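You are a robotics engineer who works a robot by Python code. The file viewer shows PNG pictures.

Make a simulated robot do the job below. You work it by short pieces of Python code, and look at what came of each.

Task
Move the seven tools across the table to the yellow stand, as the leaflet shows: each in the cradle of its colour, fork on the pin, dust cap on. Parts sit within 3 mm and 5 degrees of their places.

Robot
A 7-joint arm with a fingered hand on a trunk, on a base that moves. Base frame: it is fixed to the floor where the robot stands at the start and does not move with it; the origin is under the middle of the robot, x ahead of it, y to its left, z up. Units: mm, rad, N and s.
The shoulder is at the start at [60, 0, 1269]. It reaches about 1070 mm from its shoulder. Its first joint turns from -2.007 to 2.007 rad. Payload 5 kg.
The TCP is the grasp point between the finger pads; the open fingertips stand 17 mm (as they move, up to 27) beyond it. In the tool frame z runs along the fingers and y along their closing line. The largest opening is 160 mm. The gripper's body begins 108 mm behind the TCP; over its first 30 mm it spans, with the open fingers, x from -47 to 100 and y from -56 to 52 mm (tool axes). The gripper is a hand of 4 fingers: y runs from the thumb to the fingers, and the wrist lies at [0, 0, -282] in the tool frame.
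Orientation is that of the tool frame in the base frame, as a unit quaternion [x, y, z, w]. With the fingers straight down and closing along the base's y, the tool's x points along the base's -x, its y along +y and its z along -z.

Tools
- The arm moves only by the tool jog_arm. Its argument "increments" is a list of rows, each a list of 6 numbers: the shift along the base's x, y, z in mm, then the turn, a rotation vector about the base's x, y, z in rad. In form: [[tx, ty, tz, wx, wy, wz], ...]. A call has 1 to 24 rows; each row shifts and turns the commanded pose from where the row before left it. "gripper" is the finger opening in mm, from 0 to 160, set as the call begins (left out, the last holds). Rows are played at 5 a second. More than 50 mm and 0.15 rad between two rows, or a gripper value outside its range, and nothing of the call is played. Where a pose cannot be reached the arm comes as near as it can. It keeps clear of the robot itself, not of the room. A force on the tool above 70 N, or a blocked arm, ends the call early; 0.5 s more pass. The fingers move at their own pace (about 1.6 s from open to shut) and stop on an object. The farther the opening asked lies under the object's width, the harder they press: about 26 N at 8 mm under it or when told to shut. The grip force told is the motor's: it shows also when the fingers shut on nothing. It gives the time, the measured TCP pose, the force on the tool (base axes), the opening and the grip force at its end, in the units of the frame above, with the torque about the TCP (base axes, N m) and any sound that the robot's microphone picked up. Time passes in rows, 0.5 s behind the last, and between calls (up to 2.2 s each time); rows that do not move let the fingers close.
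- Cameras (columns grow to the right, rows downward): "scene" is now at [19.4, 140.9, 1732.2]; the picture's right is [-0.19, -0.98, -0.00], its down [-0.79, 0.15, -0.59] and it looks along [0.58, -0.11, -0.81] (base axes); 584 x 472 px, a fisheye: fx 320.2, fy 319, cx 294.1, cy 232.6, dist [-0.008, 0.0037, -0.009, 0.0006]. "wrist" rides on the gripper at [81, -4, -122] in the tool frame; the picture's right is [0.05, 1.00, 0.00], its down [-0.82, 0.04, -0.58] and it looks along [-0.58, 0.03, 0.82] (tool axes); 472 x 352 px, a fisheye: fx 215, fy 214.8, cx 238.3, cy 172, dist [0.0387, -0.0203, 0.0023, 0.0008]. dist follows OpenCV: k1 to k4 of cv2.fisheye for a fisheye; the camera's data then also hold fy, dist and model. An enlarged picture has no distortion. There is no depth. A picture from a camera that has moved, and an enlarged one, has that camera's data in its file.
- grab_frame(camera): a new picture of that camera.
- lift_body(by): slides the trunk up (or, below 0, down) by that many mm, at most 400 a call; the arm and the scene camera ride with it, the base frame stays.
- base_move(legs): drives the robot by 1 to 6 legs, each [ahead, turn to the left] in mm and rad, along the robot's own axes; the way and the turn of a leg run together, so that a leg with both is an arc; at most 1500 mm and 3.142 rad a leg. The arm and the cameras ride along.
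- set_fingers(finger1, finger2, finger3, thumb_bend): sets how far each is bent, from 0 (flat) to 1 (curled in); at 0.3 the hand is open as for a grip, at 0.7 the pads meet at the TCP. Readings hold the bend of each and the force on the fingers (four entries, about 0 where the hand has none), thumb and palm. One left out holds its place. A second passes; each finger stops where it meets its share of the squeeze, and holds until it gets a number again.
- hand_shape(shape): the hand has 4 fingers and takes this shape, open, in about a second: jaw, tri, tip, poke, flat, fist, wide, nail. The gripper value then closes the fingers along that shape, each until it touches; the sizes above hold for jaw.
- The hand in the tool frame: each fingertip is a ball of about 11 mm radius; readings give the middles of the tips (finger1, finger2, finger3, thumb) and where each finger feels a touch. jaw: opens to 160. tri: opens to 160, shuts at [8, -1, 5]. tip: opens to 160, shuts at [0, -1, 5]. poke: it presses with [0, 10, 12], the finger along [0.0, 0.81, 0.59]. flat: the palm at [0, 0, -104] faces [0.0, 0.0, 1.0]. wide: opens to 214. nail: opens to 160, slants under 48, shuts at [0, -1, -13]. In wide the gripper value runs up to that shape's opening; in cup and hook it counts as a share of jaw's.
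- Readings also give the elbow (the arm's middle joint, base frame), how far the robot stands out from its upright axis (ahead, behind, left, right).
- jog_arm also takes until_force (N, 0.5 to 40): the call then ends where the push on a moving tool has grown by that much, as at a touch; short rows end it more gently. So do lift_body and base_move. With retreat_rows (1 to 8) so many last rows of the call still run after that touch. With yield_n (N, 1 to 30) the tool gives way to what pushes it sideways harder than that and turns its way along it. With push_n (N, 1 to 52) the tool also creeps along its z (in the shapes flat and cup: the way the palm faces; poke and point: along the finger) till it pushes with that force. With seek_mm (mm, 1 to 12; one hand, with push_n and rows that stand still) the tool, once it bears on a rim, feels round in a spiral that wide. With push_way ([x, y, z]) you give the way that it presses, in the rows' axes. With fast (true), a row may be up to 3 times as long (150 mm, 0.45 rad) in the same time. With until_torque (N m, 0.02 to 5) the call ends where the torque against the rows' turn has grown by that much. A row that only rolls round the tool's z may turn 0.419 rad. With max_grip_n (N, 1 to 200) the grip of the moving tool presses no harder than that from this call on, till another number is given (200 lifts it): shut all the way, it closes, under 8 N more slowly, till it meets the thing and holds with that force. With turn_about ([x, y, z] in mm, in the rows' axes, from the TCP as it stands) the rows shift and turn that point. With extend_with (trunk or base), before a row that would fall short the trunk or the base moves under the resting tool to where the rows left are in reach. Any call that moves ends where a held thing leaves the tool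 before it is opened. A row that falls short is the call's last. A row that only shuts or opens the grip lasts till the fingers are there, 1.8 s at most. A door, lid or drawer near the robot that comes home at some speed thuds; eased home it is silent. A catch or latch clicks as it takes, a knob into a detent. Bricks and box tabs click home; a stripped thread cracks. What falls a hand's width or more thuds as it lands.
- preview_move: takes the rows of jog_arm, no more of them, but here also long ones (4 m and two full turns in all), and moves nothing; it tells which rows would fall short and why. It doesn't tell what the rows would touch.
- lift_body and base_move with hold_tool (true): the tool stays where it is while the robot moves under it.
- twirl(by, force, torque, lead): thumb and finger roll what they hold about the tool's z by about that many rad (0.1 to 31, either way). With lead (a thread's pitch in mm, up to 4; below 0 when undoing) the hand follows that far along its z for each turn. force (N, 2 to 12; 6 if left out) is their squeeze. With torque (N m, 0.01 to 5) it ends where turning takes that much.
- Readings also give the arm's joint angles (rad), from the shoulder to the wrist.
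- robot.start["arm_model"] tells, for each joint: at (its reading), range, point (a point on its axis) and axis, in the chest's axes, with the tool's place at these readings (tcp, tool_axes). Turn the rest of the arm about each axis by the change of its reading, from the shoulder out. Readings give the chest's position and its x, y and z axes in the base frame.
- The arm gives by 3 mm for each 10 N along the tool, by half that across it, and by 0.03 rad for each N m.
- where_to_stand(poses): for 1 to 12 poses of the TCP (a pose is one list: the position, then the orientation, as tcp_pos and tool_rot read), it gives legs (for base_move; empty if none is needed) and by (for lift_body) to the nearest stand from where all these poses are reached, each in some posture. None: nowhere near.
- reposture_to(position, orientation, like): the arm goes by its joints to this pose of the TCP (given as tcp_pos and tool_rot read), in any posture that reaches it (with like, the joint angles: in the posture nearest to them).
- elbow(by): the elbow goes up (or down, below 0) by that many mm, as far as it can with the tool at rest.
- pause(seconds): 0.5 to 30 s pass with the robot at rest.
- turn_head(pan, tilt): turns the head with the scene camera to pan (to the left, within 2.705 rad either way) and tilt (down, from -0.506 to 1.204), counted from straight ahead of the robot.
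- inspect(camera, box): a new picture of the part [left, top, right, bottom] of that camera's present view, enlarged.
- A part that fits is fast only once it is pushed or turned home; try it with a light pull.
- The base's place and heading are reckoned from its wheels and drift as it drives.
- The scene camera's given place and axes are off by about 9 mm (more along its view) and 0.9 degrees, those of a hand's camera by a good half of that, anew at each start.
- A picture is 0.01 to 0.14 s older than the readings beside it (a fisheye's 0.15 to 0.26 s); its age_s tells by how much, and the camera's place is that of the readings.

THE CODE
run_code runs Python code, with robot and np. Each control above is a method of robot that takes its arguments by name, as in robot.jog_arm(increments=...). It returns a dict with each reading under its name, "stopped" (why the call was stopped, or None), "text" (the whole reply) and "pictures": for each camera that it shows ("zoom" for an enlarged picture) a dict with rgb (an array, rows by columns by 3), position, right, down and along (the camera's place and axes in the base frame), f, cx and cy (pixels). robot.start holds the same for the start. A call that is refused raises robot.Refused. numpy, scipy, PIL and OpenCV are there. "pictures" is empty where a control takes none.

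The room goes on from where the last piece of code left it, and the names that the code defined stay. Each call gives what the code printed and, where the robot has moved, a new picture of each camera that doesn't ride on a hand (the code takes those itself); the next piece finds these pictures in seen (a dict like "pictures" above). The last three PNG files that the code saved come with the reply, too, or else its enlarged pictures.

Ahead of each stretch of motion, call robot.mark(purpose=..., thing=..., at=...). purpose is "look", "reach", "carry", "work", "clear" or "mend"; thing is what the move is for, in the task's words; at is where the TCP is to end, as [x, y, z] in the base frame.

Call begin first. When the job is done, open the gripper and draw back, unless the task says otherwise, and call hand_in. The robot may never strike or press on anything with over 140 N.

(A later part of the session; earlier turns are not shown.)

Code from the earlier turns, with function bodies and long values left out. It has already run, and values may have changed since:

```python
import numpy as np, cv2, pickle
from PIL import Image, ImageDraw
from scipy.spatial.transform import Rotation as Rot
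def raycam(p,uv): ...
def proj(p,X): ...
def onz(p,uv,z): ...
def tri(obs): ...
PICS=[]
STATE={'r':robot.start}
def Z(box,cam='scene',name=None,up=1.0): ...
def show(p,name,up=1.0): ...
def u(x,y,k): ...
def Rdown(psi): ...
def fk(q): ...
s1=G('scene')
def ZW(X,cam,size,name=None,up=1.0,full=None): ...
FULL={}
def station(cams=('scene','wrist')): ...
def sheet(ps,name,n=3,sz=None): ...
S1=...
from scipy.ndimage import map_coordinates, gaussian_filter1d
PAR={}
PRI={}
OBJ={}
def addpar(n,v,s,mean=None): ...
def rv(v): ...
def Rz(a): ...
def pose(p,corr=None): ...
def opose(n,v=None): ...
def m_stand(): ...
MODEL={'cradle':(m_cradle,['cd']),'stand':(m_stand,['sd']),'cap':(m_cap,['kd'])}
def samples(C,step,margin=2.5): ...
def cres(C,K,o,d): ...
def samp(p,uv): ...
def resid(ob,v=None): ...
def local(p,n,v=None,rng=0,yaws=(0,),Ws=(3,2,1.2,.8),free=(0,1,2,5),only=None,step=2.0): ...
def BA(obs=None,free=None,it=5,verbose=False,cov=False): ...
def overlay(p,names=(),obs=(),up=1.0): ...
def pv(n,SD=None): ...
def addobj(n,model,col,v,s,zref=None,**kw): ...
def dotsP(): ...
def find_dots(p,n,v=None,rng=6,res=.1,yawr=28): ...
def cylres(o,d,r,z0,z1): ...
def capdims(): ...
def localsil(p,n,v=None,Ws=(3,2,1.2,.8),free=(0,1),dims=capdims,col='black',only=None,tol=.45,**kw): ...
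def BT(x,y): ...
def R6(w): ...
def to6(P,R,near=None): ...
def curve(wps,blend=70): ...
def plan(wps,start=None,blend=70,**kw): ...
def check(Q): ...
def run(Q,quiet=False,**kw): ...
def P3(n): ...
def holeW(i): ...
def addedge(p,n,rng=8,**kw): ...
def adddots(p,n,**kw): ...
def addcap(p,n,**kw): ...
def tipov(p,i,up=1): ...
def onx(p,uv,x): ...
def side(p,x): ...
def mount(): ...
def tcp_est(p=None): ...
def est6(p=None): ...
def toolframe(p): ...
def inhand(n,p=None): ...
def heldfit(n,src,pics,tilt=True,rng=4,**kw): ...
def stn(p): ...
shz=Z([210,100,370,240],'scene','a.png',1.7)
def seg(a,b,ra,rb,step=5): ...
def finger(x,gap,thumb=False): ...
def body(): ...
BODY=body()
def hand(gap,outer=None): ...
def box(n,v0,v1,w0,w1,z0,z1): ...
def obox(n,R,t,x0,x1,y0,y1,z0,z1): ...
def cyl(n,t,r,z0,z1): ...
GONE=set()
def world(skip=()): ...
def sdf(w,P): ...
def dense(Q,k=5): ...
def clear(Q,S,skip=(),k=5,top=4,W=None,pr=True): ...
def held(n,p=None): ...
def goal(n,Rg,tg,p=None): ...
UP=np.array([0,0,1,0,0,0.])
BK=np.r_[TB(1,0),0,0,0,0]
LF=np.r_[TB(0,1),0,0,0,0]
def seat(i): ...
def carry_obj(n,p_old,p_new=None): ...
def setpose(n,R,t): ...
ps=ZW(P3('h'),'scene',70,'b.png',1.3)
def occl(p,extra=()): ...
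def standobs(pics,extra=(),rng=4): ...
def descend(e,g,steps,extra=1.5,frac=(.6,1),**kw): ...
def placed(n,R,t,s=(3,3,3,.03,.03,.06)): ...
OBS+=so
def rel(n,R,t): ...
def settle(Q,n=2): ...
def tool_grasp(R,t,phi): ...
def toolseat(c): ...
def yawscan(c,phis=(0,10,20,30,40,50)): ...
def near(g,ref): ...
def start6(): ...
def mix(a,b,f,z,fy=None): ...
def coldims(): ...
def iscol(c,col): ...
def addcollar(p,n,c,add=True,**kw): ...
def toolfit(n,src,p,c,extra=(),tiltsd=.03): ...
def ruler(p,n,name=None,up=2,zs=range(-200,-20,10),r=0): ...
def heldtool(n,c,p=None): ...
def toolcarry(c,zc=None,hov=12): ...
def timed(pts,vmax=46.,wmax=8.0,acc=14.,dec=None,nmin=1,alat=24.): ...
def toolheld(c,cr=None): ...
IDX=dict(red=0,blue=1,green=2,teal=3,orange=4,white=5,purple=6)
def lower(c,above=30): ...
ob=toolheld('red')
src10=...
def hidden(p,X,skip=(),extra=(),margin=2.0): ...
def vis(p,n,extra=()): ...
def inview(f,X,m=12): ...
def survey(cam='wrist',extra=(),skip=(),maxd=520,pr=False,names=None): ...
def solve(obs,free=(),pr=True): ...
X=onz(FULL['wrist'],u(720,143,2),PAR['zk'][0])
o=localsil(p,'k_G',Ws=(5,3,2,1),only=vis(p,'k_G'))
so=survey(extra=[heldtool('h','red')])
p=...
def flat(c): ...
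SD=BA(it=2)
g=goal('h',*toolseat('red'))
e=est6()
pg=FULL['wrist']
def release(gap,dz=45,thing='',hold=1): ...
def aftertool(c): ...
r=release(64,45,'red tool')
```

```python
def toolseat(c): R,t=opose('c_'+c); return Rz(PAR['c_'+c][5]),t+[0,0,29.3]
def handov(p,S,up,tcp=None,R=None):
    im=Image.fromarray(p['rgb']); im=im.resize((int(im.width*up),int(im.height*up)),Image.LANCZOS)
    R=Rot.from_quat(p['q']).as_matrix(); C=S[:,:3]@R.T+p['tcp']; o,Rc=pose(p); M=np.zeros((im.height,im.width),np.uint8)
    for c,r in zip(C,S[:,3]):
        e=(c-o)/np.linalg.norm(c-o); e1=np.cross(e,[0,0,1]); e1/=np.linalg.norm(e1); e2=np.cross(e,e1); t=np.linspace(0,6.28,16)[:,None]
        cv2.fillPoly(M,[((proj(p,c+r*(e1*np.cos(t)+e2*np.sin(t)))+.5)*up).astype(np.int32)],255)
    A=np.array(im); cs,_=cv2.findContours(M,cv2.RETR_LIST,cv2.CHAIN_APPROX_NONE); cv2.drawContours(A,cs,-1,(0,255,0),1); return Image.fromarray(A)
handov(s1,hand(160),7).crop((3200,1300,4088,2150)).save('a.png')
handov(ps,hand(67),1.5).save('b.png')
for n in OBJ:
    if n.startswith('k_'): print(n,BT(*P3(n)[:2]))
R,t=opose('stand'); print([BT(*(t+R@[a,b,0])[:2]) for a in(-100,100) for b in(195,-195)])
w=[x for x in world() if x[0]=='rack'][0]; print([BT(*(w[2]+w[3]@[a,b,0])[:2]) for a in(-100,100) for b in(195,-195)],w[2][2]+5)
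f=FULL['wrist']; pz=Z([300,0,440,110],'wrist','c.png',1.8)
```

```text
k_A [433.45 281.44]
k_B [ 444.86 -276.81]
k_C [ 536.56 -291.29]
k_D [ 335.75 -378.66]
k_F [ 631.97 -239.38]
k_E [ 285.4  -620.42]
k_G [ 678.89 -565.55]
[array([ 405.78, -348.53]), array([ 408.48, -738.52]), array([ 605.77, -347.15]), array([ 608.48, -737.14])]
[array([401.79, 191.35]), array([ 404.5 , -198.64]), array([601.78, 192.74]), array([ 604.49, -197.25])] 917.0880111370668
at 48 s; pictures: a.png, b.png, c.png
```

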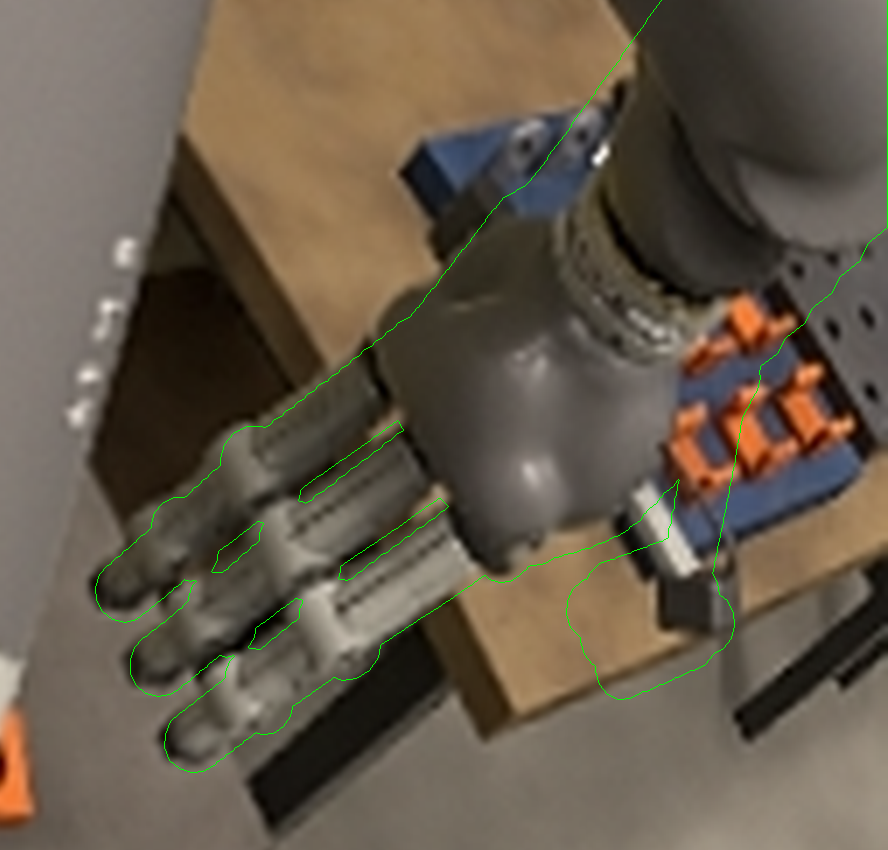

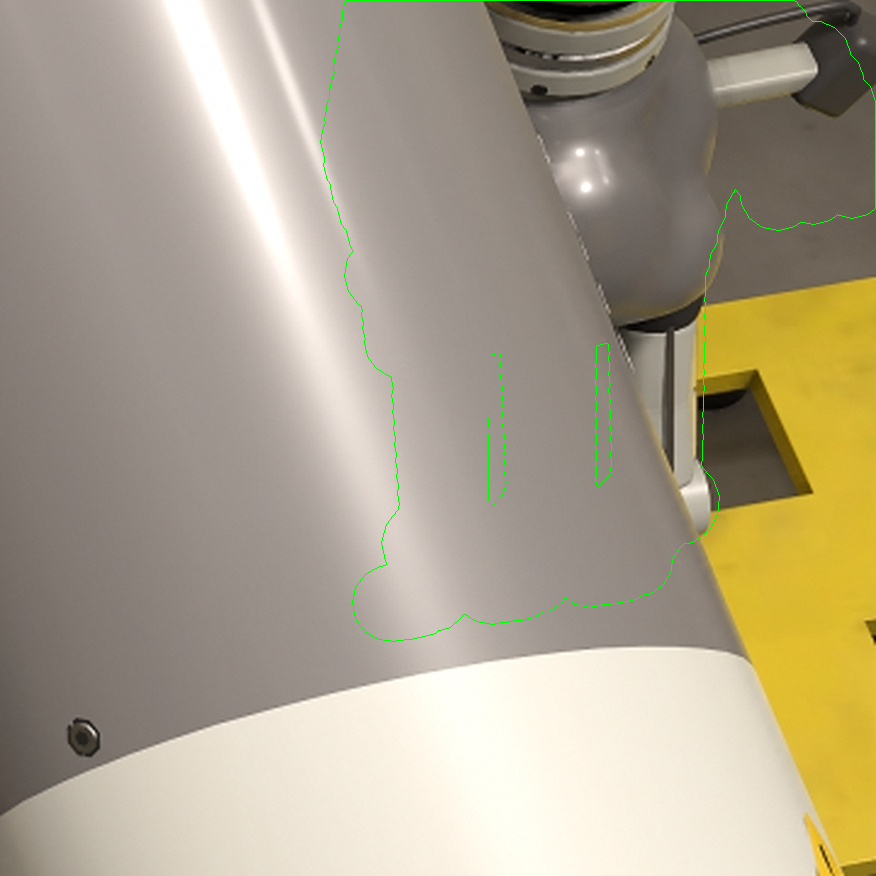

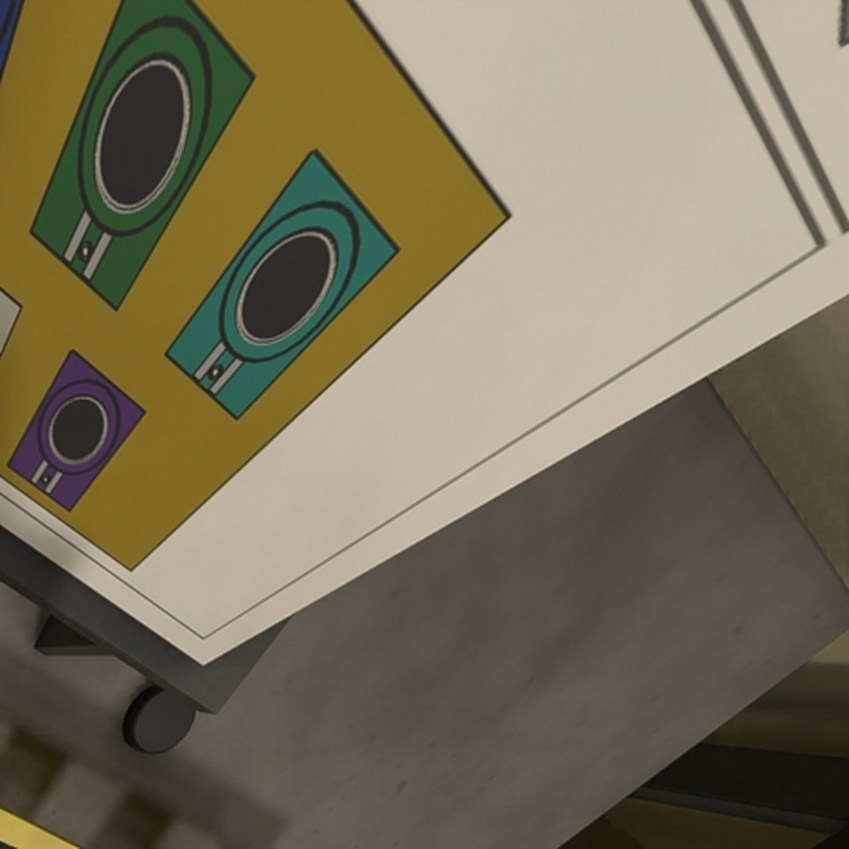

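```python
def body():
    S=[]
    for z in np.arange(-118,-180,-10):
        for a in np.linspace(0,2*np.pi,40,endpoint=False):
            c,s=np.cos(a),np.sin(a); k=(abs(c)**4+abs(s)**4)**(-1/4); S.append([1+39*k*c,-2+44*k*s,z,10])
    for z in np.arange(-180,-330,-15): S.append([0,0,z,50])
    for x in(80,90):
        for y in(-17,-4,9):
            for z in(-124,-133,-142): S.append([x,y,z,10])
    return np.vstack([np.array(S),seg((85,-4,-140),(45,-4,-140),10,10),seg((90,-4,-150),(45,-4,-172),6,6)])
BODY=body()
p24=[p for p in PICS if p['cam']=='wrist' and p['t']==24.0][0]; print('touch height',est6(p24)[2]-PAR['stand'][2]); pv('zk'); pv('zc'); pv('kd')
ZT=lambda: PAR['zc'][0]-24
def pinchpose(X,rel,roll=-2.1,pitch=0,ref=None):
    R=Rdown(rel+15.1)*Rot.from_euler('y',pitch,degrees=True)*Rot.from_euler('x',roll,degrees=True)
    return to6(np.array(X)-R.apply([0,0,5]),R,rel+15.1 if ref is None else ref)
def capX(n,h=11.8): t=P3(n); return np.array([t[0],t[1],ZT()+h])
e=start6(); g=pinchpose(capX('k_D',12.5),270); print(e,g)
def at(q,z): q=q.copy(); q[2]=z; return q
Q=settle(plan([at(e+(g-e)*.45,1000),at(g-22*BK,975),at(g-14*BK,850),at(g-10*BK,825),g+14*UP,g],start=e,blend=[50,50,20,10,8],acc=13,dec=6))
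print(np.c_[[BT(*q[:2]) for q in Q],Q[:,2:4]].round().tolist()); clear(Q,hand(50),skip=['table']); print(len(Q)-1,check(Q))
```

```text
touch height 17.25895027081924
zk [775.21] 
zc [786.51] 
kd [18.89 13.24] 
[ 640.14 -243.18  981.23  216.38   -0.43   -0.37] [ 422.62 -278.17  780.01  285.1     0.55   -2.03]
[[555.0, -402.0, 981.0, 216.0], [551.0, -401.0, 982.0, 217.0], [541.0, -400.0, 984.0, 221.0], [524.0, -398.0, 987.0, 226.0], [501.0, -396.0, 991.0, 233.0], [476.0, -393.0, 995.0, 241.0], [449.0, -391.0, 995.0, 249.0], [421.0, -388.0, 993.0, 256.0], [392.0, -386.0, 989.0, 264.0], [364.0, -383.0, 984.0, 272.0], [339.0, -381.0, 976.0, 278.0], [321.0, -379.0, 954.0, 284.0], [317.0, -379.0, 916.0, 285.0], [320.0, -379.0, 880.0, 285.0], [322.0, -379.0, 849.0, 285.0], [326.0, -379.0, 824.0, 285.0], [332.0, -379.0, 805.0, 285.0], [335.0, -379.0, 791.0, 285.0], [336.0, -379.0, 783.0, 285.0], [336.0, -379.0, 780.0, 285.0], [336.0, -379.0, 780.0, 285.0], [336.0, -379.0, 780.0, 285.0]]
  clear: [('stand leg', (-1.2, np.float64(18.0), [30, 62, -56])), ('k_D', (5.5, np.float64(19.0), [0, 36, 6])), ('stand', (9.2, np.float64(14.8), [30, 62, -56])), ('stand leg foot', (18.5, np.float64(19.0), [30, 41, -1]))]
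21 would fall short: row 10, 11 (row 10: joint 4 at its end (1 is at the shoulder); short by 5.0 mm and 0.017 rad; another posture of the arm reaches the last pose; with extend_with the robot looks for a place from which the rows are in reach)
at 48 s; pictures: scene
```

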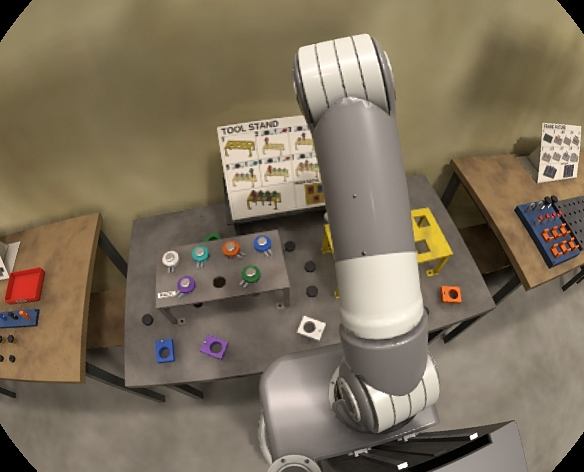

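```python
src11=r'''
def Rmats(Q): return (Rot.from_rotvec(np.radians(np.c_[Q[:,4:6],0*Q[:,0]]))*Rot.from_euler('z',Q[:,3:4],degrees=True)*Rot.from_quat([0,1,0,0])).as_matrix()
def resample(pts,N):
    d=np.diff(pts,axis=0); ds=np.sqrt((d[:,:3]**2).sum(1)+(d[:,3:]**2).sum(1)*4); s=np.r_[0,np.cumsum(ds+1e-9)]
    sn=np.linspace(0,s[-1],N+1); return np.stack([np.interp(sn,s,pts[:,k]) for k in range(6)],1),s[-1]
def shoulder(): r=STATE['r']; return np.array(r['chest position'])+np.array(r['chest axes'][0])*60
def optimise(wps,S,skip=(),M=18,k=.3,lead=(0,0),step=11,iters=45,W=None,smooth=18,wyaw=3.,Mn=None):
    "wps: start, guesses, goal. lead: straight lengths kept at the two ends"
    pts=curve(wps,40); _,Ltot=resample(pts,10); N=int(np.clip(Ltot/step,12,90)); Q,_=resample(pts,N); h=Ltot/N
    s=np.arange(N+1)*h; fixed=(s<=lead[0]+1e-6)|(s>=Ltot-lead[1]-1e-6); W=W or world(skip)
    Cs=S[:,:3]; rad=S[:,3]; Mo=np.array([(Mn or {}).get(w[0],M) for w in W],float)
    def dist(Q,act=None):
        P=np.einsum('nij,sj->nsi',Rmats(Q),Cs)+Q[:,None,:3]; D=np.full((len(Q),len(W)),200.)
        for j,w in enumerate(W):
            i=np.arange(len(Q)) if act is None else np.where(act[:,j])[0]
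            if len(i):
                d=sdf(w,P[i])-rad; m=d.min(1); D[i,j]=m-.7*np.log(np.exp(-(d-m[:,None])/.7).sum(1))*.5
        return D
    D0=dist(Q[[0,-1]]); mg=np.minimum(Mo[None],np.minimum(D0[0][None]+k*np.maximum(s-6,0)[:,None],D0[1][None]+k*np.maximum(Ltot-s-6,0)[:,None]))
    sh=shoulder(); wt=np.array([1,1,1,wyaw])
    def reach(Q): d=np.linalg.norm(Q[:,:3]-282*Rmats(Q)[:,:,2]-sh,axis=1); return np.maximum(0,316-d)+np.maximum(0,d-max(768,dend))
    dend=np.linalg.norm(Q[[0,-1],:3]-282*Rmats(Q[[0,-1]])[:,:,2]-sh,axis=1).max()
    D1=np.diff(np.eye(N+1),axis=0); D2=np.diff(np.eye(N+1),2,axis=0); K=D1.T@D1/h+D2.T@D2*smooth**2*4/h**3
    H0=np.kron(K,np.diag(wt**2)); free=np.repeat(~fixed,4); c=.5*h**.5; lam=.02
    def cost(Q,D): x=Q[:,:4].ravel(); return x@H0@x+c*c*((np.maximum(mg-D,0)**2).sum()+(reach(Q)**2).sum())
    D=dist(Q); C=cost(Q,D)
    for it in range(iters):
        if it%6==0: D=dist(Q); near_=D<Mo+70
        act=D<mg+4; r0=np.c_[np.maximum(mg+0-D,0),reach(Q)]; J=np.zeros(r0.shape+(4,))
        for a in range(4):
            Q2=Q.copy(); Q2[:,a]+=.2; J[:,:-1,a]=np.where(act&(D<mg+1),-(dist(Q2,act)-D)/.2,0); J[:,-1,a]=(reach(Q2)-r0[:,-1])/.2
        H=H0.copy(); g=H0@Q[:,:4].ravel()
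        for i in range(N+1): H[4*i:4*i+4,4*i:4*i+4]+=c*c*J[i].T@J[i]; g[4*i:4*i+4]+=c*c*J[i].T@r0[i]
        for tr in range(7):
            dx=np.zeros(4*(N+1)); dx[free]=-np.linalg.solve(H[np.ix_(free,free)]+lam*np.diag(np.tile(wt**2,N+1)[free]),g[free]); dx=dx.reshape(-1,4)
            dx*=min(1,12/max(np.abs(dx).max(),1e-9)); Q2=Q.copy(); Q2[:,:4]+=dx; Dn=dist(Q2,near_); Cn=cost(Q2,Dn)
            if Cn<C: break
            lam*=4
        else: break
        lam=max(lam/3,1e-5); imp=C-Cn; Q,D,C=Q2,Dn,Cn
        if imp<.02 and it>8: break
    from scipy.interpolate import CubicSpline
    return CubicSpline(np.arange(N+1),Q)(np.linspace(0,N,N*4+1))
def showQ(Q): print(len(Q)-1,'rows',np.c_[[BT(*q[:2]) for q in Q],Q[:,2],Q[:,3]-15.1].round().astype(int).tolist())
'''
exec(src11)
import time; t0=time.time()
g=pinchpose(capX('k_D',12.5),243)
pts=optimise([e,at(e+(g-e)*.5,1000),at(g-25*BK-20*LF,950),at(g-25*BK-10*LF,830),g+16*UP,g],hand(50),lead=(0,12),M=16,Mn={'table':1})
Q=settle(timed(pts,acc=13,dec=6)); print(time.time()-t0); showQ(Q); clear(Q,hand(50),skip=['table']); print(check(Q))
```

```text
2.3263723850250244
17 rows [[555, -402, 981, 201], [549, -403, 981, 202], [530, -407, 979, 204], [500, -413, 974, 207], [459, -420, 966, 212], [416, -427, 957, 217], [374, -434, 944, 222], [340, -439, 924, 227], [320, -439, 889, 232], [311, -428, 855, 237], [309, -407, 831, 240], [315, -387, 817, 243], [325, -379, 802, 243], [334, -379, 791, 243], [336, -379, 783, 243], [336, -379, 780, 243], [336, -379, 780, 243], [336, -379, 780, 243]]
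  clear: [('stand leg', (-4.0, np.float64(15.0), [35, 62, -56])), ('k_D', (5.5, np.float64(15.0), [0, 36, 6])), ('stand', (10.6, np.float64(13.0), [30, 44, -91])), ('stand leg foot', (10.6, np.float64(15.0), [30, 38, 2]))]
every row is in reach
at 48 s; pictures: scene
```

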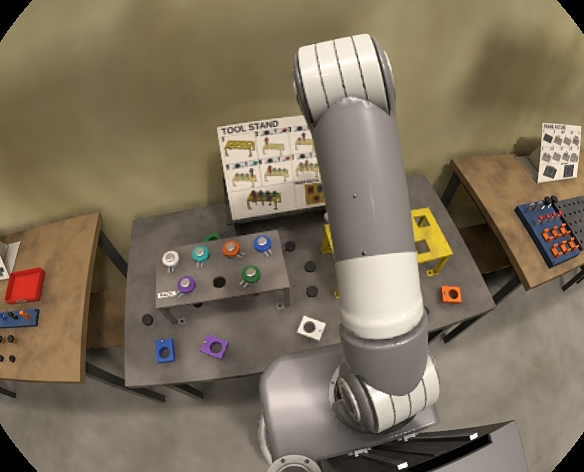

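```python
for n in('k_D','k_B','k_C','k_G','k_F','k_A','k_E'):
    out=[]
    for rel_ in range(0,360,15):
        g=pinchpose(capX(n,12.5),rel_); c=clear(np.array([g]),hand(48),skip=['table',n],top=1,pr=False)[0]; out.append('%d:%.0f'%(rel_,c[1][0])+('(%s)'%c[0] if c[1][0]>0 else ''))
    print(n,' '.join(out))
```

```text
k_D 0:3(c_teal) 15:10(c_teal) 30:11(stand) 45:7(stand) 60:6(stand) 75:7(stand) 90:-7 105:-15 120:-9 135:-8 150:-8 165:-8 180:-8 195:-8 210:-4 225:7(c_teal) 240:-1 255:-8 270:-1 285:0(stand leg) 300:-4 315:-8 330:-1 345:2(c_teal)
k_B 0:2(stand leg) 15:8(stand) 30:6(stand) 45:-7 60:-8 75:-8 90:-8 105:-8 120:-8 135:-5 150:4(stand leg) 165:4(stand leg) 180:1(stand leg) 195:-6 210:-1 225:-11 240:-15 255:-15 270:-15 285:-14 300:-9 315:5(stand leg) 330:-7 345:-11
k_C 0:-5 15:-8 30:-9 45:-10 60:-9 75:-15 90:-15 105:-14 120:-8 135:-8 150:-0 165:5(stand) 180:4(stand leg) 195:-3 210:1(stand) 225:0(stand) 240:-6 255:-10 270:-7 285:-5 300:-3 315:-7 330:-8 345:-7
k_G 0:-8 15:-8 30:-8 45:-5 60:6(shelf) 75:8(shelf) 90:10(shelf) 105:4(shelf) 120:-1 135:-5 150:-6 165:-11 180:-12 195:-7 210:-16 225:-16 240:-16 255:-16 270:-15 285:-14 300:-2 315:-8 330:-8 345:-8
k_F 0:-17 15:-18 30:-18 45:-15 60:-19 75:-14 90:-14 105:-16 120:-16 135:-16 150:-16 165:-16 180:-16 195:-16 210:-18 225:-16 240:-15 255:-14 270:-14 285:-15 300:-15 315:-15 330:-14 345:-14
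k_A 0:6(rack leg) 15:19(rack leg) 30:24(rack) 45:9(rack) 60:-9 75:-13 90:-11 105:-9 120:-1 135:12(rack leg) 150:14(rack leg) 165:20(rack leg) 180:19(rack leg) 195:12(rack leg) 210:13(rack leg) 225:27(rack leg) 240:37(rack) 255:39(rack) 270:34(c_blue) 285:27(c_blue) 300:28(c_blue) 315:25(rack leg) 330:11(rack leg) 345:5(rack leg)
k_E 0:19(c_orange) 15:18(c_orange) 30:24(c_orange) 45:33(c_orange) 60:44(c_orange) 75:57(c_orange) 90:57(c_orange) 105:45(c_orange) 120:34(c_orange) 135:22(c_orange) 150:13(c_orange) 165:15(c_orange) 180:22(stand) 195:22(c_orange) 210:17(c_orange) 225:12(c_orange) 240:18(c_orange) 255:30(c_orange) 270:42(c_orange) 285:53(c_orange) 300:48(c_teal) 315:44(c_teal) 330:36(c_orange) 345:26(c_orange)
at 48 s; pictures: none, as the robot has not moved
```

```python
def wire(p,W,up=1.5):
    im=Image.fromarray(p['rgb']); im=im.resize((int(im.width*up),int(im.height*up)),Image.LANCZOS); d=ImageDraw.Draw(im)
    for w in W:
        if w[1]!='b': continue
        for a in range(3):
            for s1_ in(-1,1):
                for s2 in(-1,1):
                    e_=np.zeros((40,3)); e_[:,a]=np.linspace(-1,1,40); e_[:,(a+1)%3]=s1_; e_[:,(a+2)%3]=s2
                    X=w[2]+(e_*w[4])@w[3].T; ok=(X-pose(p)[0])@pose(p)[1][:,2]>10
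                    if ok.sum()>1: d.line([tuple(x) for x in (proj(p,X[ok])+.5)*up],fill=(0,255,255))
    return im
Wd=[w for w in world() if w[0] in('stand leg','rack leg','rack','shelf','shelf side')]
sheet([wire(S1[5],Wd),wire(S1[4],Wd),wire(shz,Wd),wire(pz,Wd)],'a.png',2,800)
for rel_ in range(214,236,3): print(rel_,clear(np.array([pinchpose(capX('k_D',12.5),rel_)]),hand(48),skip=['table','k_D'],top=2,pr=False))
```

```text
214 [('c_teal', (-0.1, np.float64(0.0), [-30, 42, -5])), ('stand', (1.0, np.float64(0.0), [80, 9, -124]))]
217 [('c_teal', (1.9, np.float64(0.0), [-30, 42, -5])), ('stand', (4.7, np.float64(0.0), [80, 9, -124]))]
220 [('c_teal', (4.0, np.float64(0.0), [-30, 40, -1])), ('stand', (8.6, np.float64(0.0), [80, 9, -124]))]
223 [('c_teal', (6.0, np.float64(0.0), [-30, 37, 2])), ('stand leg foot', (10.9, np.float64(0.0), [30, 37, 2]))]
226 [('c_teal', (7.9, np.float64(0.0), [-30, 34, 6])), ('stand leg foot', (10.6, np.float64(0.0), [30, 37, 2]))]
229 [('c_teal', (9.8, np.float64(0.0), [-30, 34, 6])), ('stand leg foot', (10.5, np.float64(0.0), [30, 37, 2]))]
232 [('stand leg', (7.8, np.float64(0.0), [35, 50, -16])), ('stand leg foot', (10.4, np.float64(0.0), [30, 37, 2]))]
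235 [('stand leg', (5.2, np.float64(0.0), [35, 50, -16])), ('stand leg foot', (10.5, np.float64(0.0), [30, 37, 2]))]
at 48 s; pictures: a.png
```

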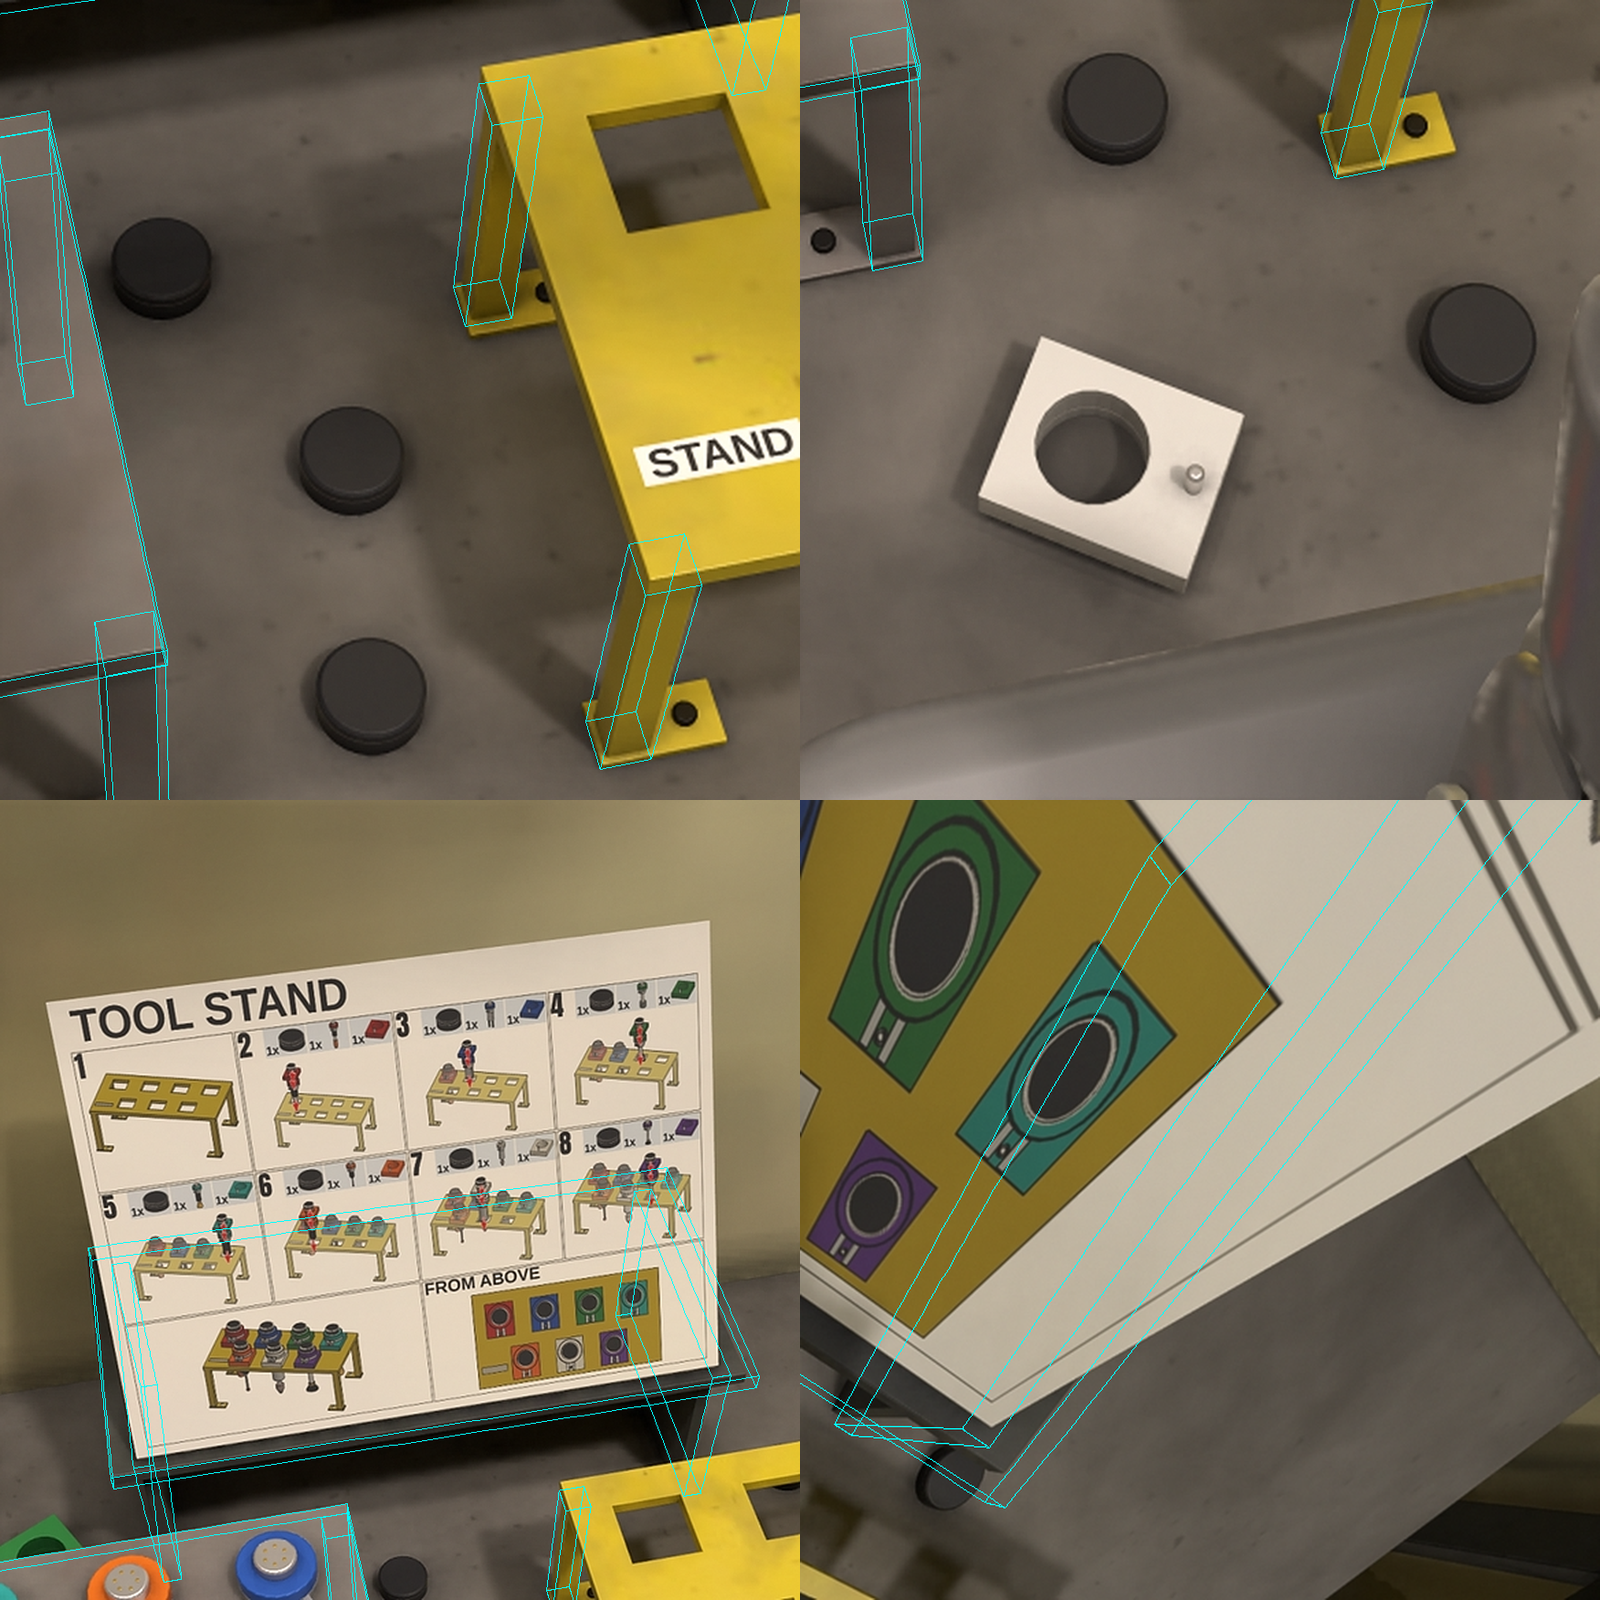

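```python
k=992/584
X,e_=tri([(pz,u(216,712,1.8)),(shz,u(924,712,k))]); print('shelf FR',BT(*X[:2]),X[2],e_); zs=X[2]
for nm,uv in(('FL',(137,839)),('BL',(108,566))): print(nm,BT(*onz(shz,u(*uv,k),zs)[:2]))
X,e_=tri([(pz,u(204,664,1.8)),(shz,u(889,701,k))]); print('leaf BR',BT(*X[:2]),X[2],e_)
g=pinchpose(capX('k_D',12.5),229)
pts=optimise([e,at(e+(g-e)*.5,1000),at(g-25*BK-20*LF,950),at(g-25*BK-10*LF,830),g+16*UP,g],hand(50),lead=(0,12),M=18,Mn={'table':1})
Q=settle(timed(pts,acc=12,dec=5,vmax=42)); showQ(Q); c=clear(Q,hand(50),skip=['table']); ck=check(Q); print(ck)
if ck.startswith('every') and c[0][1][0]>4:
    robot.mark(purpose='reach',thing='dust cap for the red tool',at=list(map(float,g[:3])))
    r=run(Q,gripper=50); print(r['fingertips'],r['chest position']); station(); p=ZW(P3('k_D'),'wrist',130,'a.png',1.7); show(FULL['wrist'],'b.png',2)
```

```text
shelf FR [ 668.25 -501.62] 909.7156538208586 [0.2, 0.2]
FL [665.28 -42.29]
BL [884.42 -40.64]
leaf BR [ 674.82 -481.39] 916.888664211831 [0.5, 0.5]
18 rows [[555, -402, 981, 201], [549, -403, 981, 202], [532, -407, 979, 202], [503, -413, 976, 204], [464, -419, 968, 205], [423, -425, 959, 208], [383, -431, 948, 210], [348, -436, 932, 212], [326, -438, 901, 215], [315, -432, 866, 219], [310, -415, 840, 223], [312, -392, 826, 226], [318, -376, 813, 228], [329, -377, 799, 229], [335, -379, 789, 229], [337, -379, 782, 229], [336, -379, 780, 229], [336, -379, 780, 229], [336, -379, 780, 229]]
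  clear: [('k_D', (5.5, np.float64(16.0), [0, 36, 6])), ('c_teal', (7.7, np.float64(13.4), [-30, 36, 6])), ('stand leg foot', (9.7, np.float64(15.0), [30, 36, 6])), ('stand', (9.9, np.float64(14.0), [30, 44, -91]))]
every row is in reach
t 51.4 tcp [422.3, -278.6, 780.2] yaw -115.83 tilt [ 1.85 -1.01] F [-0.3, 0.9, 1.6] T [-0.01, 0.06, 0.01] gap 49.7 grip 0.1 | stopped: None
   extra {'mean force': [-0.06, -0.02, 2.07], 'touch': [None, None, None, [0.9, -41.8, 17.9]], "joints allow a turn about the tool's z of": [3.84, -5.585]}
   rows 18 err [-0.33 -0.56  0.19  0.07 -0.09  0.04]
[[29.2, 35.0, 7.3], [0.3, 35.0, 6.7], [-30.2, 35.5, 6.7], [0.1, -38.0, 3.9]] [68.1, -264.4, 1267.9]
at 51 s; pictures: scene, a.png, b.png
```

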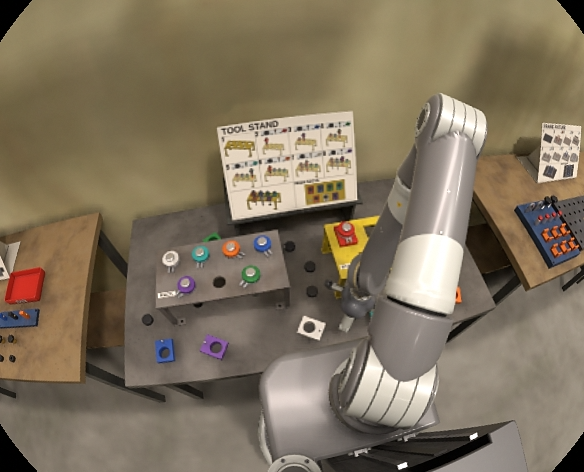

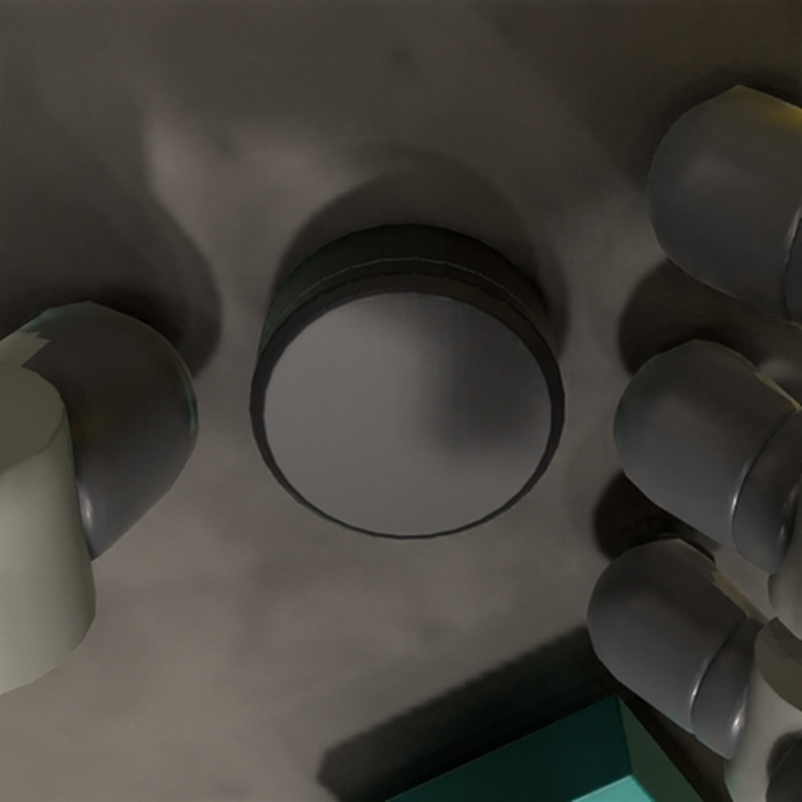

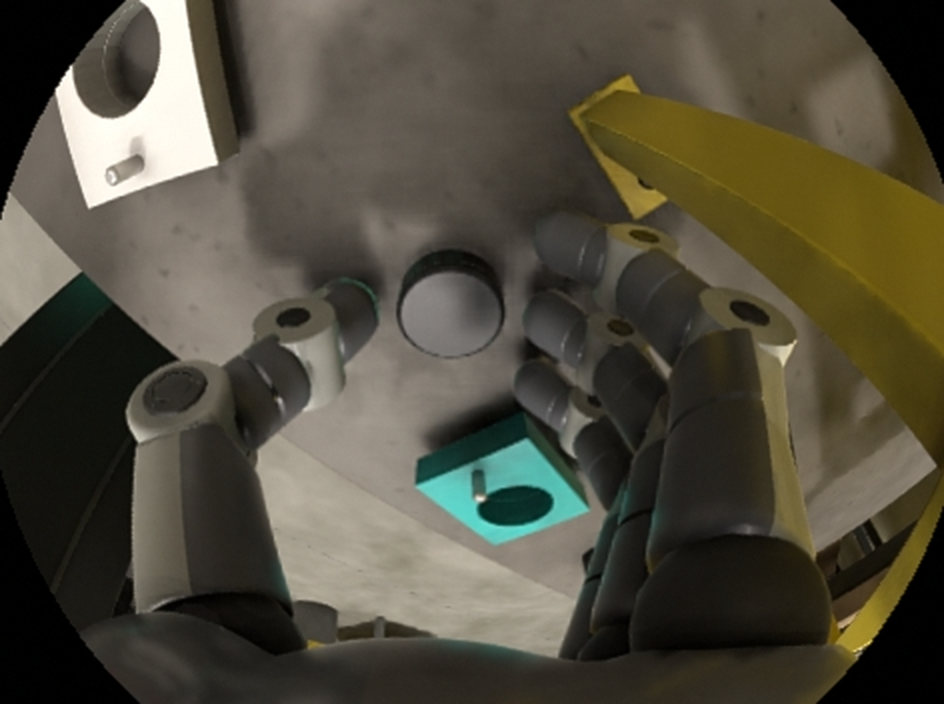

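```python
_ic3=iscol
def iscol(c,col):
    if col=='black': c=np.asarray(c,np.float32); return c.max(-1)<150
    return _ic3(c,col)
n='k_D'; so=survey(skip=[n]); oc=localsil(p,n,Ws=(2.5,1.5,1,.7),only=vis(p,n)); OBS.append(oc); solve(so+[oc])
t,R=inhand(n); print('cap in hand',t,len(oc['K']),oc['rms'],(oc['v']-PAR[n])[:3])
overlay(p,[n],[oc],1.6).save('b.png')
e=est6(); R_=R6(e).as_matrix(); d=R_@[t[0],t[1]+0.3,0]; g=e.copy(); g[:2]+=d[:2]; g[2]+=.5; print(g-e)
r=run(settle(np.array([e,g]),5),gripper=22); print(r['fingertips'],r['finger forces'])
station(); p=ZW(P3(n),'wrist',130,'a.png',1.7)
```

```text
st_wrist_51.4 [ 0.09  0.06 -0.63  0.01  0.02  0.05] +- [0.11 0.08 0.09 0.02 0.05 0.02]
    [('c_white', 96, 0.1), ('c_teal', 179, 0.1), ('k_D', 72, 0.07)]
cap in hand [ 0.12 -0.99  4.67] 72 0.09645105678922113 [-0.31 -0.37  0.  ]
[-0.57  0.41  0.5   0.    0.    0.  ]
t 53.6 tcp [421.3, -277.7, 779.5] yaw -115.83 tilt [ 1.91 -1.1 ] F [1.0, 1.1, 1.8] T [-0.02, -0.06, 0.01] gap 26.3 grip 12.1 | stopped: None
   extra {'mean force': [-0.68, 0.48, 2.55], 'touch': [None, [-0.6, 21.9, 7.9], None, [1.1, -15.8, 5.1]], "joints allow a turn about the tool's z of": [3.84, -5.585]}
   rows 6 err [-1.62  0.47 -0.91 -0.01 -0.15 -0.11]
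[[30.0, 14.9, 3.6], [0.0, 30.1, 6.9], [-30.5, 15.6, 3.5], [-0.2, -26.2, 4.3]] [0.0, 9.8, 0.0, 0.0, 9.1, 0.0]
at 54 s; pictures: scene, b.png, a.png
```

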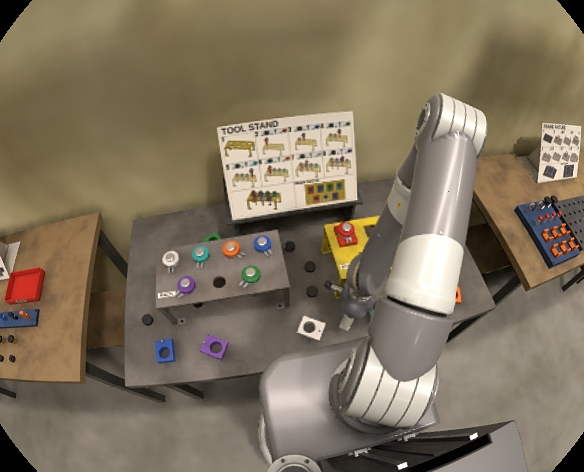

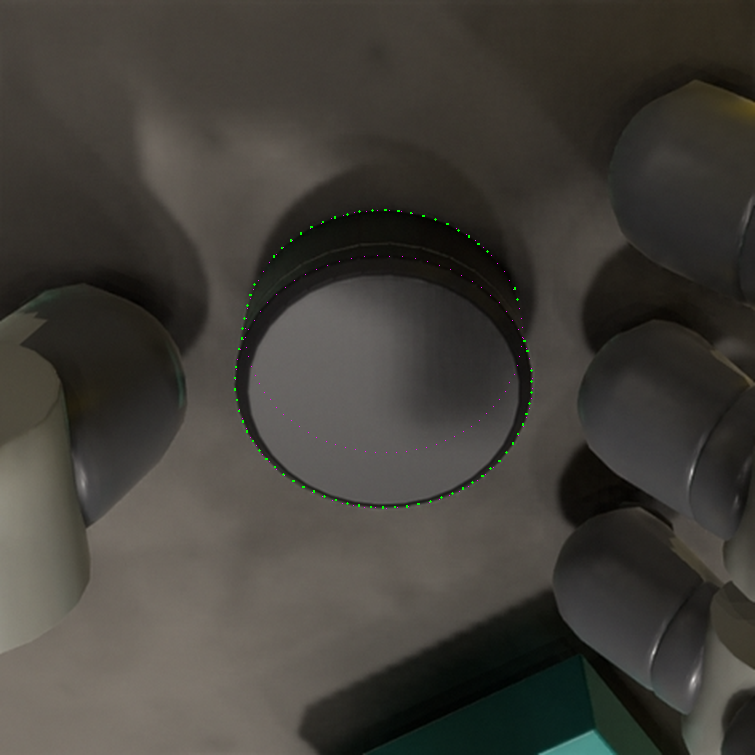

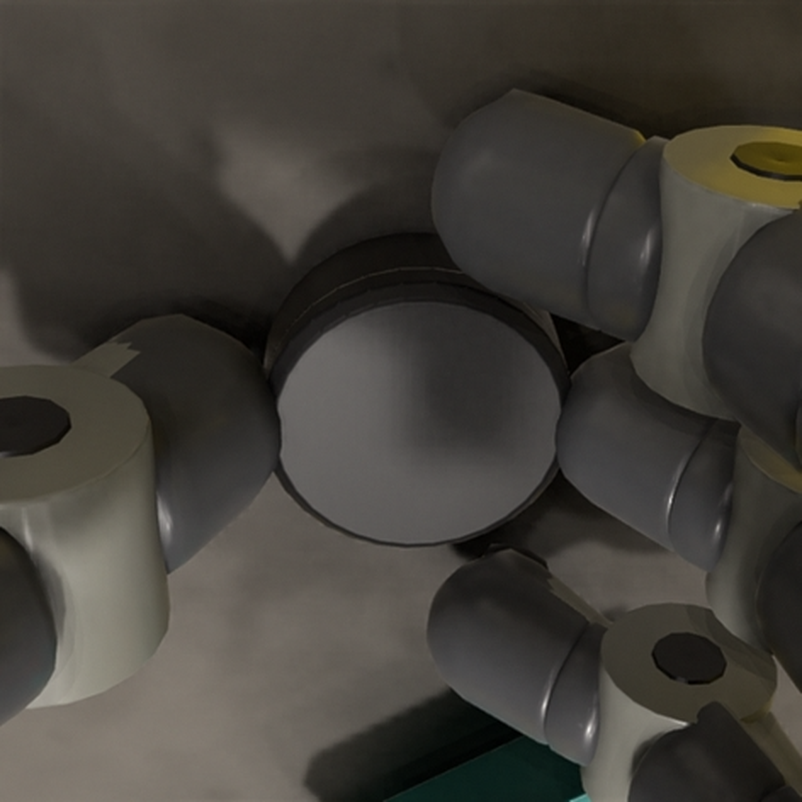

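```python
addpar('kt',[17.3,.7],[1,1.5])
def m_cap():
    r,z0,z1=capdims(); return [('c',0,0,r,1,z0),('c',0,0,r,1,z1)]
def captop(p,n,W=1.0,only=None):
    R,t=opose(n); r,z=PAR['kt']; a=np.linspace(0,2*np.pi,72,endpoint=False); E=np.c_[np.cos(a),np.sin(a),0*a]; P=E*r+[0,0,z]
    if only is not None: m=only(P,E,a); P,E=P[m],E[m]
    s=np.arange(-W-.5,W+.5,.04); X=P[:,None]+E[:,None]*s[None,:,None]; uv=proj(p,X.reshape(-1,3)@R.T+t).reshape(X.shape[:2]+(2,))
    c,ok=samp(p,uv); g=-gaussian_filter1d(c.mean(2),4,axis=1,order=1)/.04; U=[]
    for i in range(len(P)):
        j=g[i,12:-12].argmax()+12
        if ok[i].all() and g[i,j]>9 and g[i,j]>=g[i,j-1] and g[i,j]>=g[i,j+1]: U.append(uv[i,j])
    if len(U)<12: return None
    U=np.array(U); ob=dict(p=p,obj=n,uv=U,K=np.zeros(len(U),int),d=raycam(p,U),kind='fn',deps=['kt'],sig=np.full(len(U),.08*np.sqrt(len(U)/8)),
        fn=lambda ob,o,d:cres([('c',0,0,PAR['kt'][0],1,PAR['kt'][1])],ob['K'],o,d))
    return ob
for W_ in(1.2,.6):
    ot=captop(oc['p'],'k_D',W_); BA([ot],free=lambda m:m=='kt',it=3); print(PAR['kt'],len(ot['K']),np.std(resid(ot)))
def capfit(n,src,tiltsd=.04,first=(4,2.5,1.5)):
    R,t=opose(src); v=PAR[src].copy(); v[:3]=t; v[5]=0
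    addpar(n,v,[10,10,2,tiltsd,tiltsd,0]); OBJ[n]=dict(OBJ[src]); OBJ[n]['zref']=None
    p=ZW(t,'wrist',110); mk=lambda: occl(p)(n)
    P_,R_=tcp_est(p); ft=np.array(STATE['r']['fingertips'])
    def only(Pm,N,K):
        R,t=opose(n); X=Pm@R.T+t; o,_=pose(p); d=X-o; d/=np.linalg.norm(d,axis=1)[:,None]
        S=np.vstack([seg(f,f+[0,np.sign(f[1])*14,-20],11.5,12) for f in ft[[0,1,3]]]); dc=S[:,:3]@R_.T+P_-o; l=np.linalg.norm(dc,axis=1)
        return ~(np.arccos(np.clip(d@(dc/l[:,None]).T,-1,1))<np.arcsin((S[:,3]+1)/l)).any(1)
    o1=localsil(p,n,Ws=first,only=only,tol=1.0); PAR[n][:]=o1['v']
    for W_ in(1.2,.7):
        o1=localsil(p,n,Ws=(W_,),only=only,free=(0,1,2),tol=.5); o2=captop(p,n,W_,only); obs=[o for o in(o1,o2) if o]; SD=BA(obs,free=lambda m:m==n,it=3)
    pv(n,SD); t,R=inhand(n); print('   n',[len(o['K']) for o in obs],'rms',[round(float(np.sqrt(np.mean(resid(o)**2))),2) for o in obs],'in hand',t)
    overlay(p,[],obs,1.5).save('b.png'); return obs
ob=capfit('h','k_D',first=(6,4,2.5,1.5))
def capseat(c): R,t=opose('t_'+c); return t+[0,0,3.3]
def capgoal(c,rel=None):
    "TCP pose with the held cap level on the boss"
    t,R=inhand('h'); P,Rt=tcp_est(); z=Rt@R[:,2]; ax=np.cross(z,[0,0,1]); Rg=rv(ax)@Rt; e=est6()
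    if rel is not None: Rg=Rz(np.radians(rel+15.1-e[3]))@Rg
    return to6(capseat(c)-Rg@t,Rot.from_matrix(Rg),e[3] if rel is None else rel+15.1)
GONE.add('k_D'); e=start6(); g=capgoal('red',240); gh=g+15*UP; S=np.vstack([hand(34,9),held('h')])
pts=optimise([e,e+14*UP,at(e-25*BK,830),at(e-20*BK-40*LF,930),at(e+(gh-e)*.5,1000),gh+25*UP,gh],S,lead=(12,10),M=18)
Q=settle(timed(pts,acc=7,dec=7,vmax=42)); showQ(Q); c=clear(Q,S,skip=['table']); ck=check(Q); print(ck,g)
```

```text
[17.06  1.47] 72 0.042821188759382754
[17.06  1.47] 72 0.04086058633338603
h [ 423.62 -278.7   777.18    0.89    2.15    0.  ] +- [0.08 0.14 0.26 0.28 0.34 0.  ]
   n [39, 58] rms [0.14, 0.05] in hand [-0.18  2.63  4.76]
18 rows [[334, -378, 781, 229], [335, -377, 784, 229], [332, -378, 793, 229], [326, -381, 807, 229], [319, -391, 825, 229], [316, -411, 845, 230], [323, -424, 874, 231], [340, -426, 909, 233], [368, -422, 936, 234], [404, -417, 952, 236], [441, -413, 964, 237], [474, -409, 972, 238], [502, -405, 976, 239], [524, -403, 975, 239], [540, -402, 972, 240], [549, -401, 970, 240], [552, -401, 970, 240], [552, -401, 970, 240], [552, -401, 970, 240]]
  clear: [('t_red', (4.3, np.float64(16.0), [-2, 14, 13])), ('stand leg', (8.0, np.float64(1.0), [35, 51, -51])), ('c_teal', (8.8, np.float64(0.0), [-35, 34, -14])), ('stand', (15.2, np.float64(2.0), [30, 38, -91]))]
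every row is in reach [ 637.14 -243.08  954.61  255.09   -1.16   -4.41]
at 54 s; pictures: scene, b.png
```

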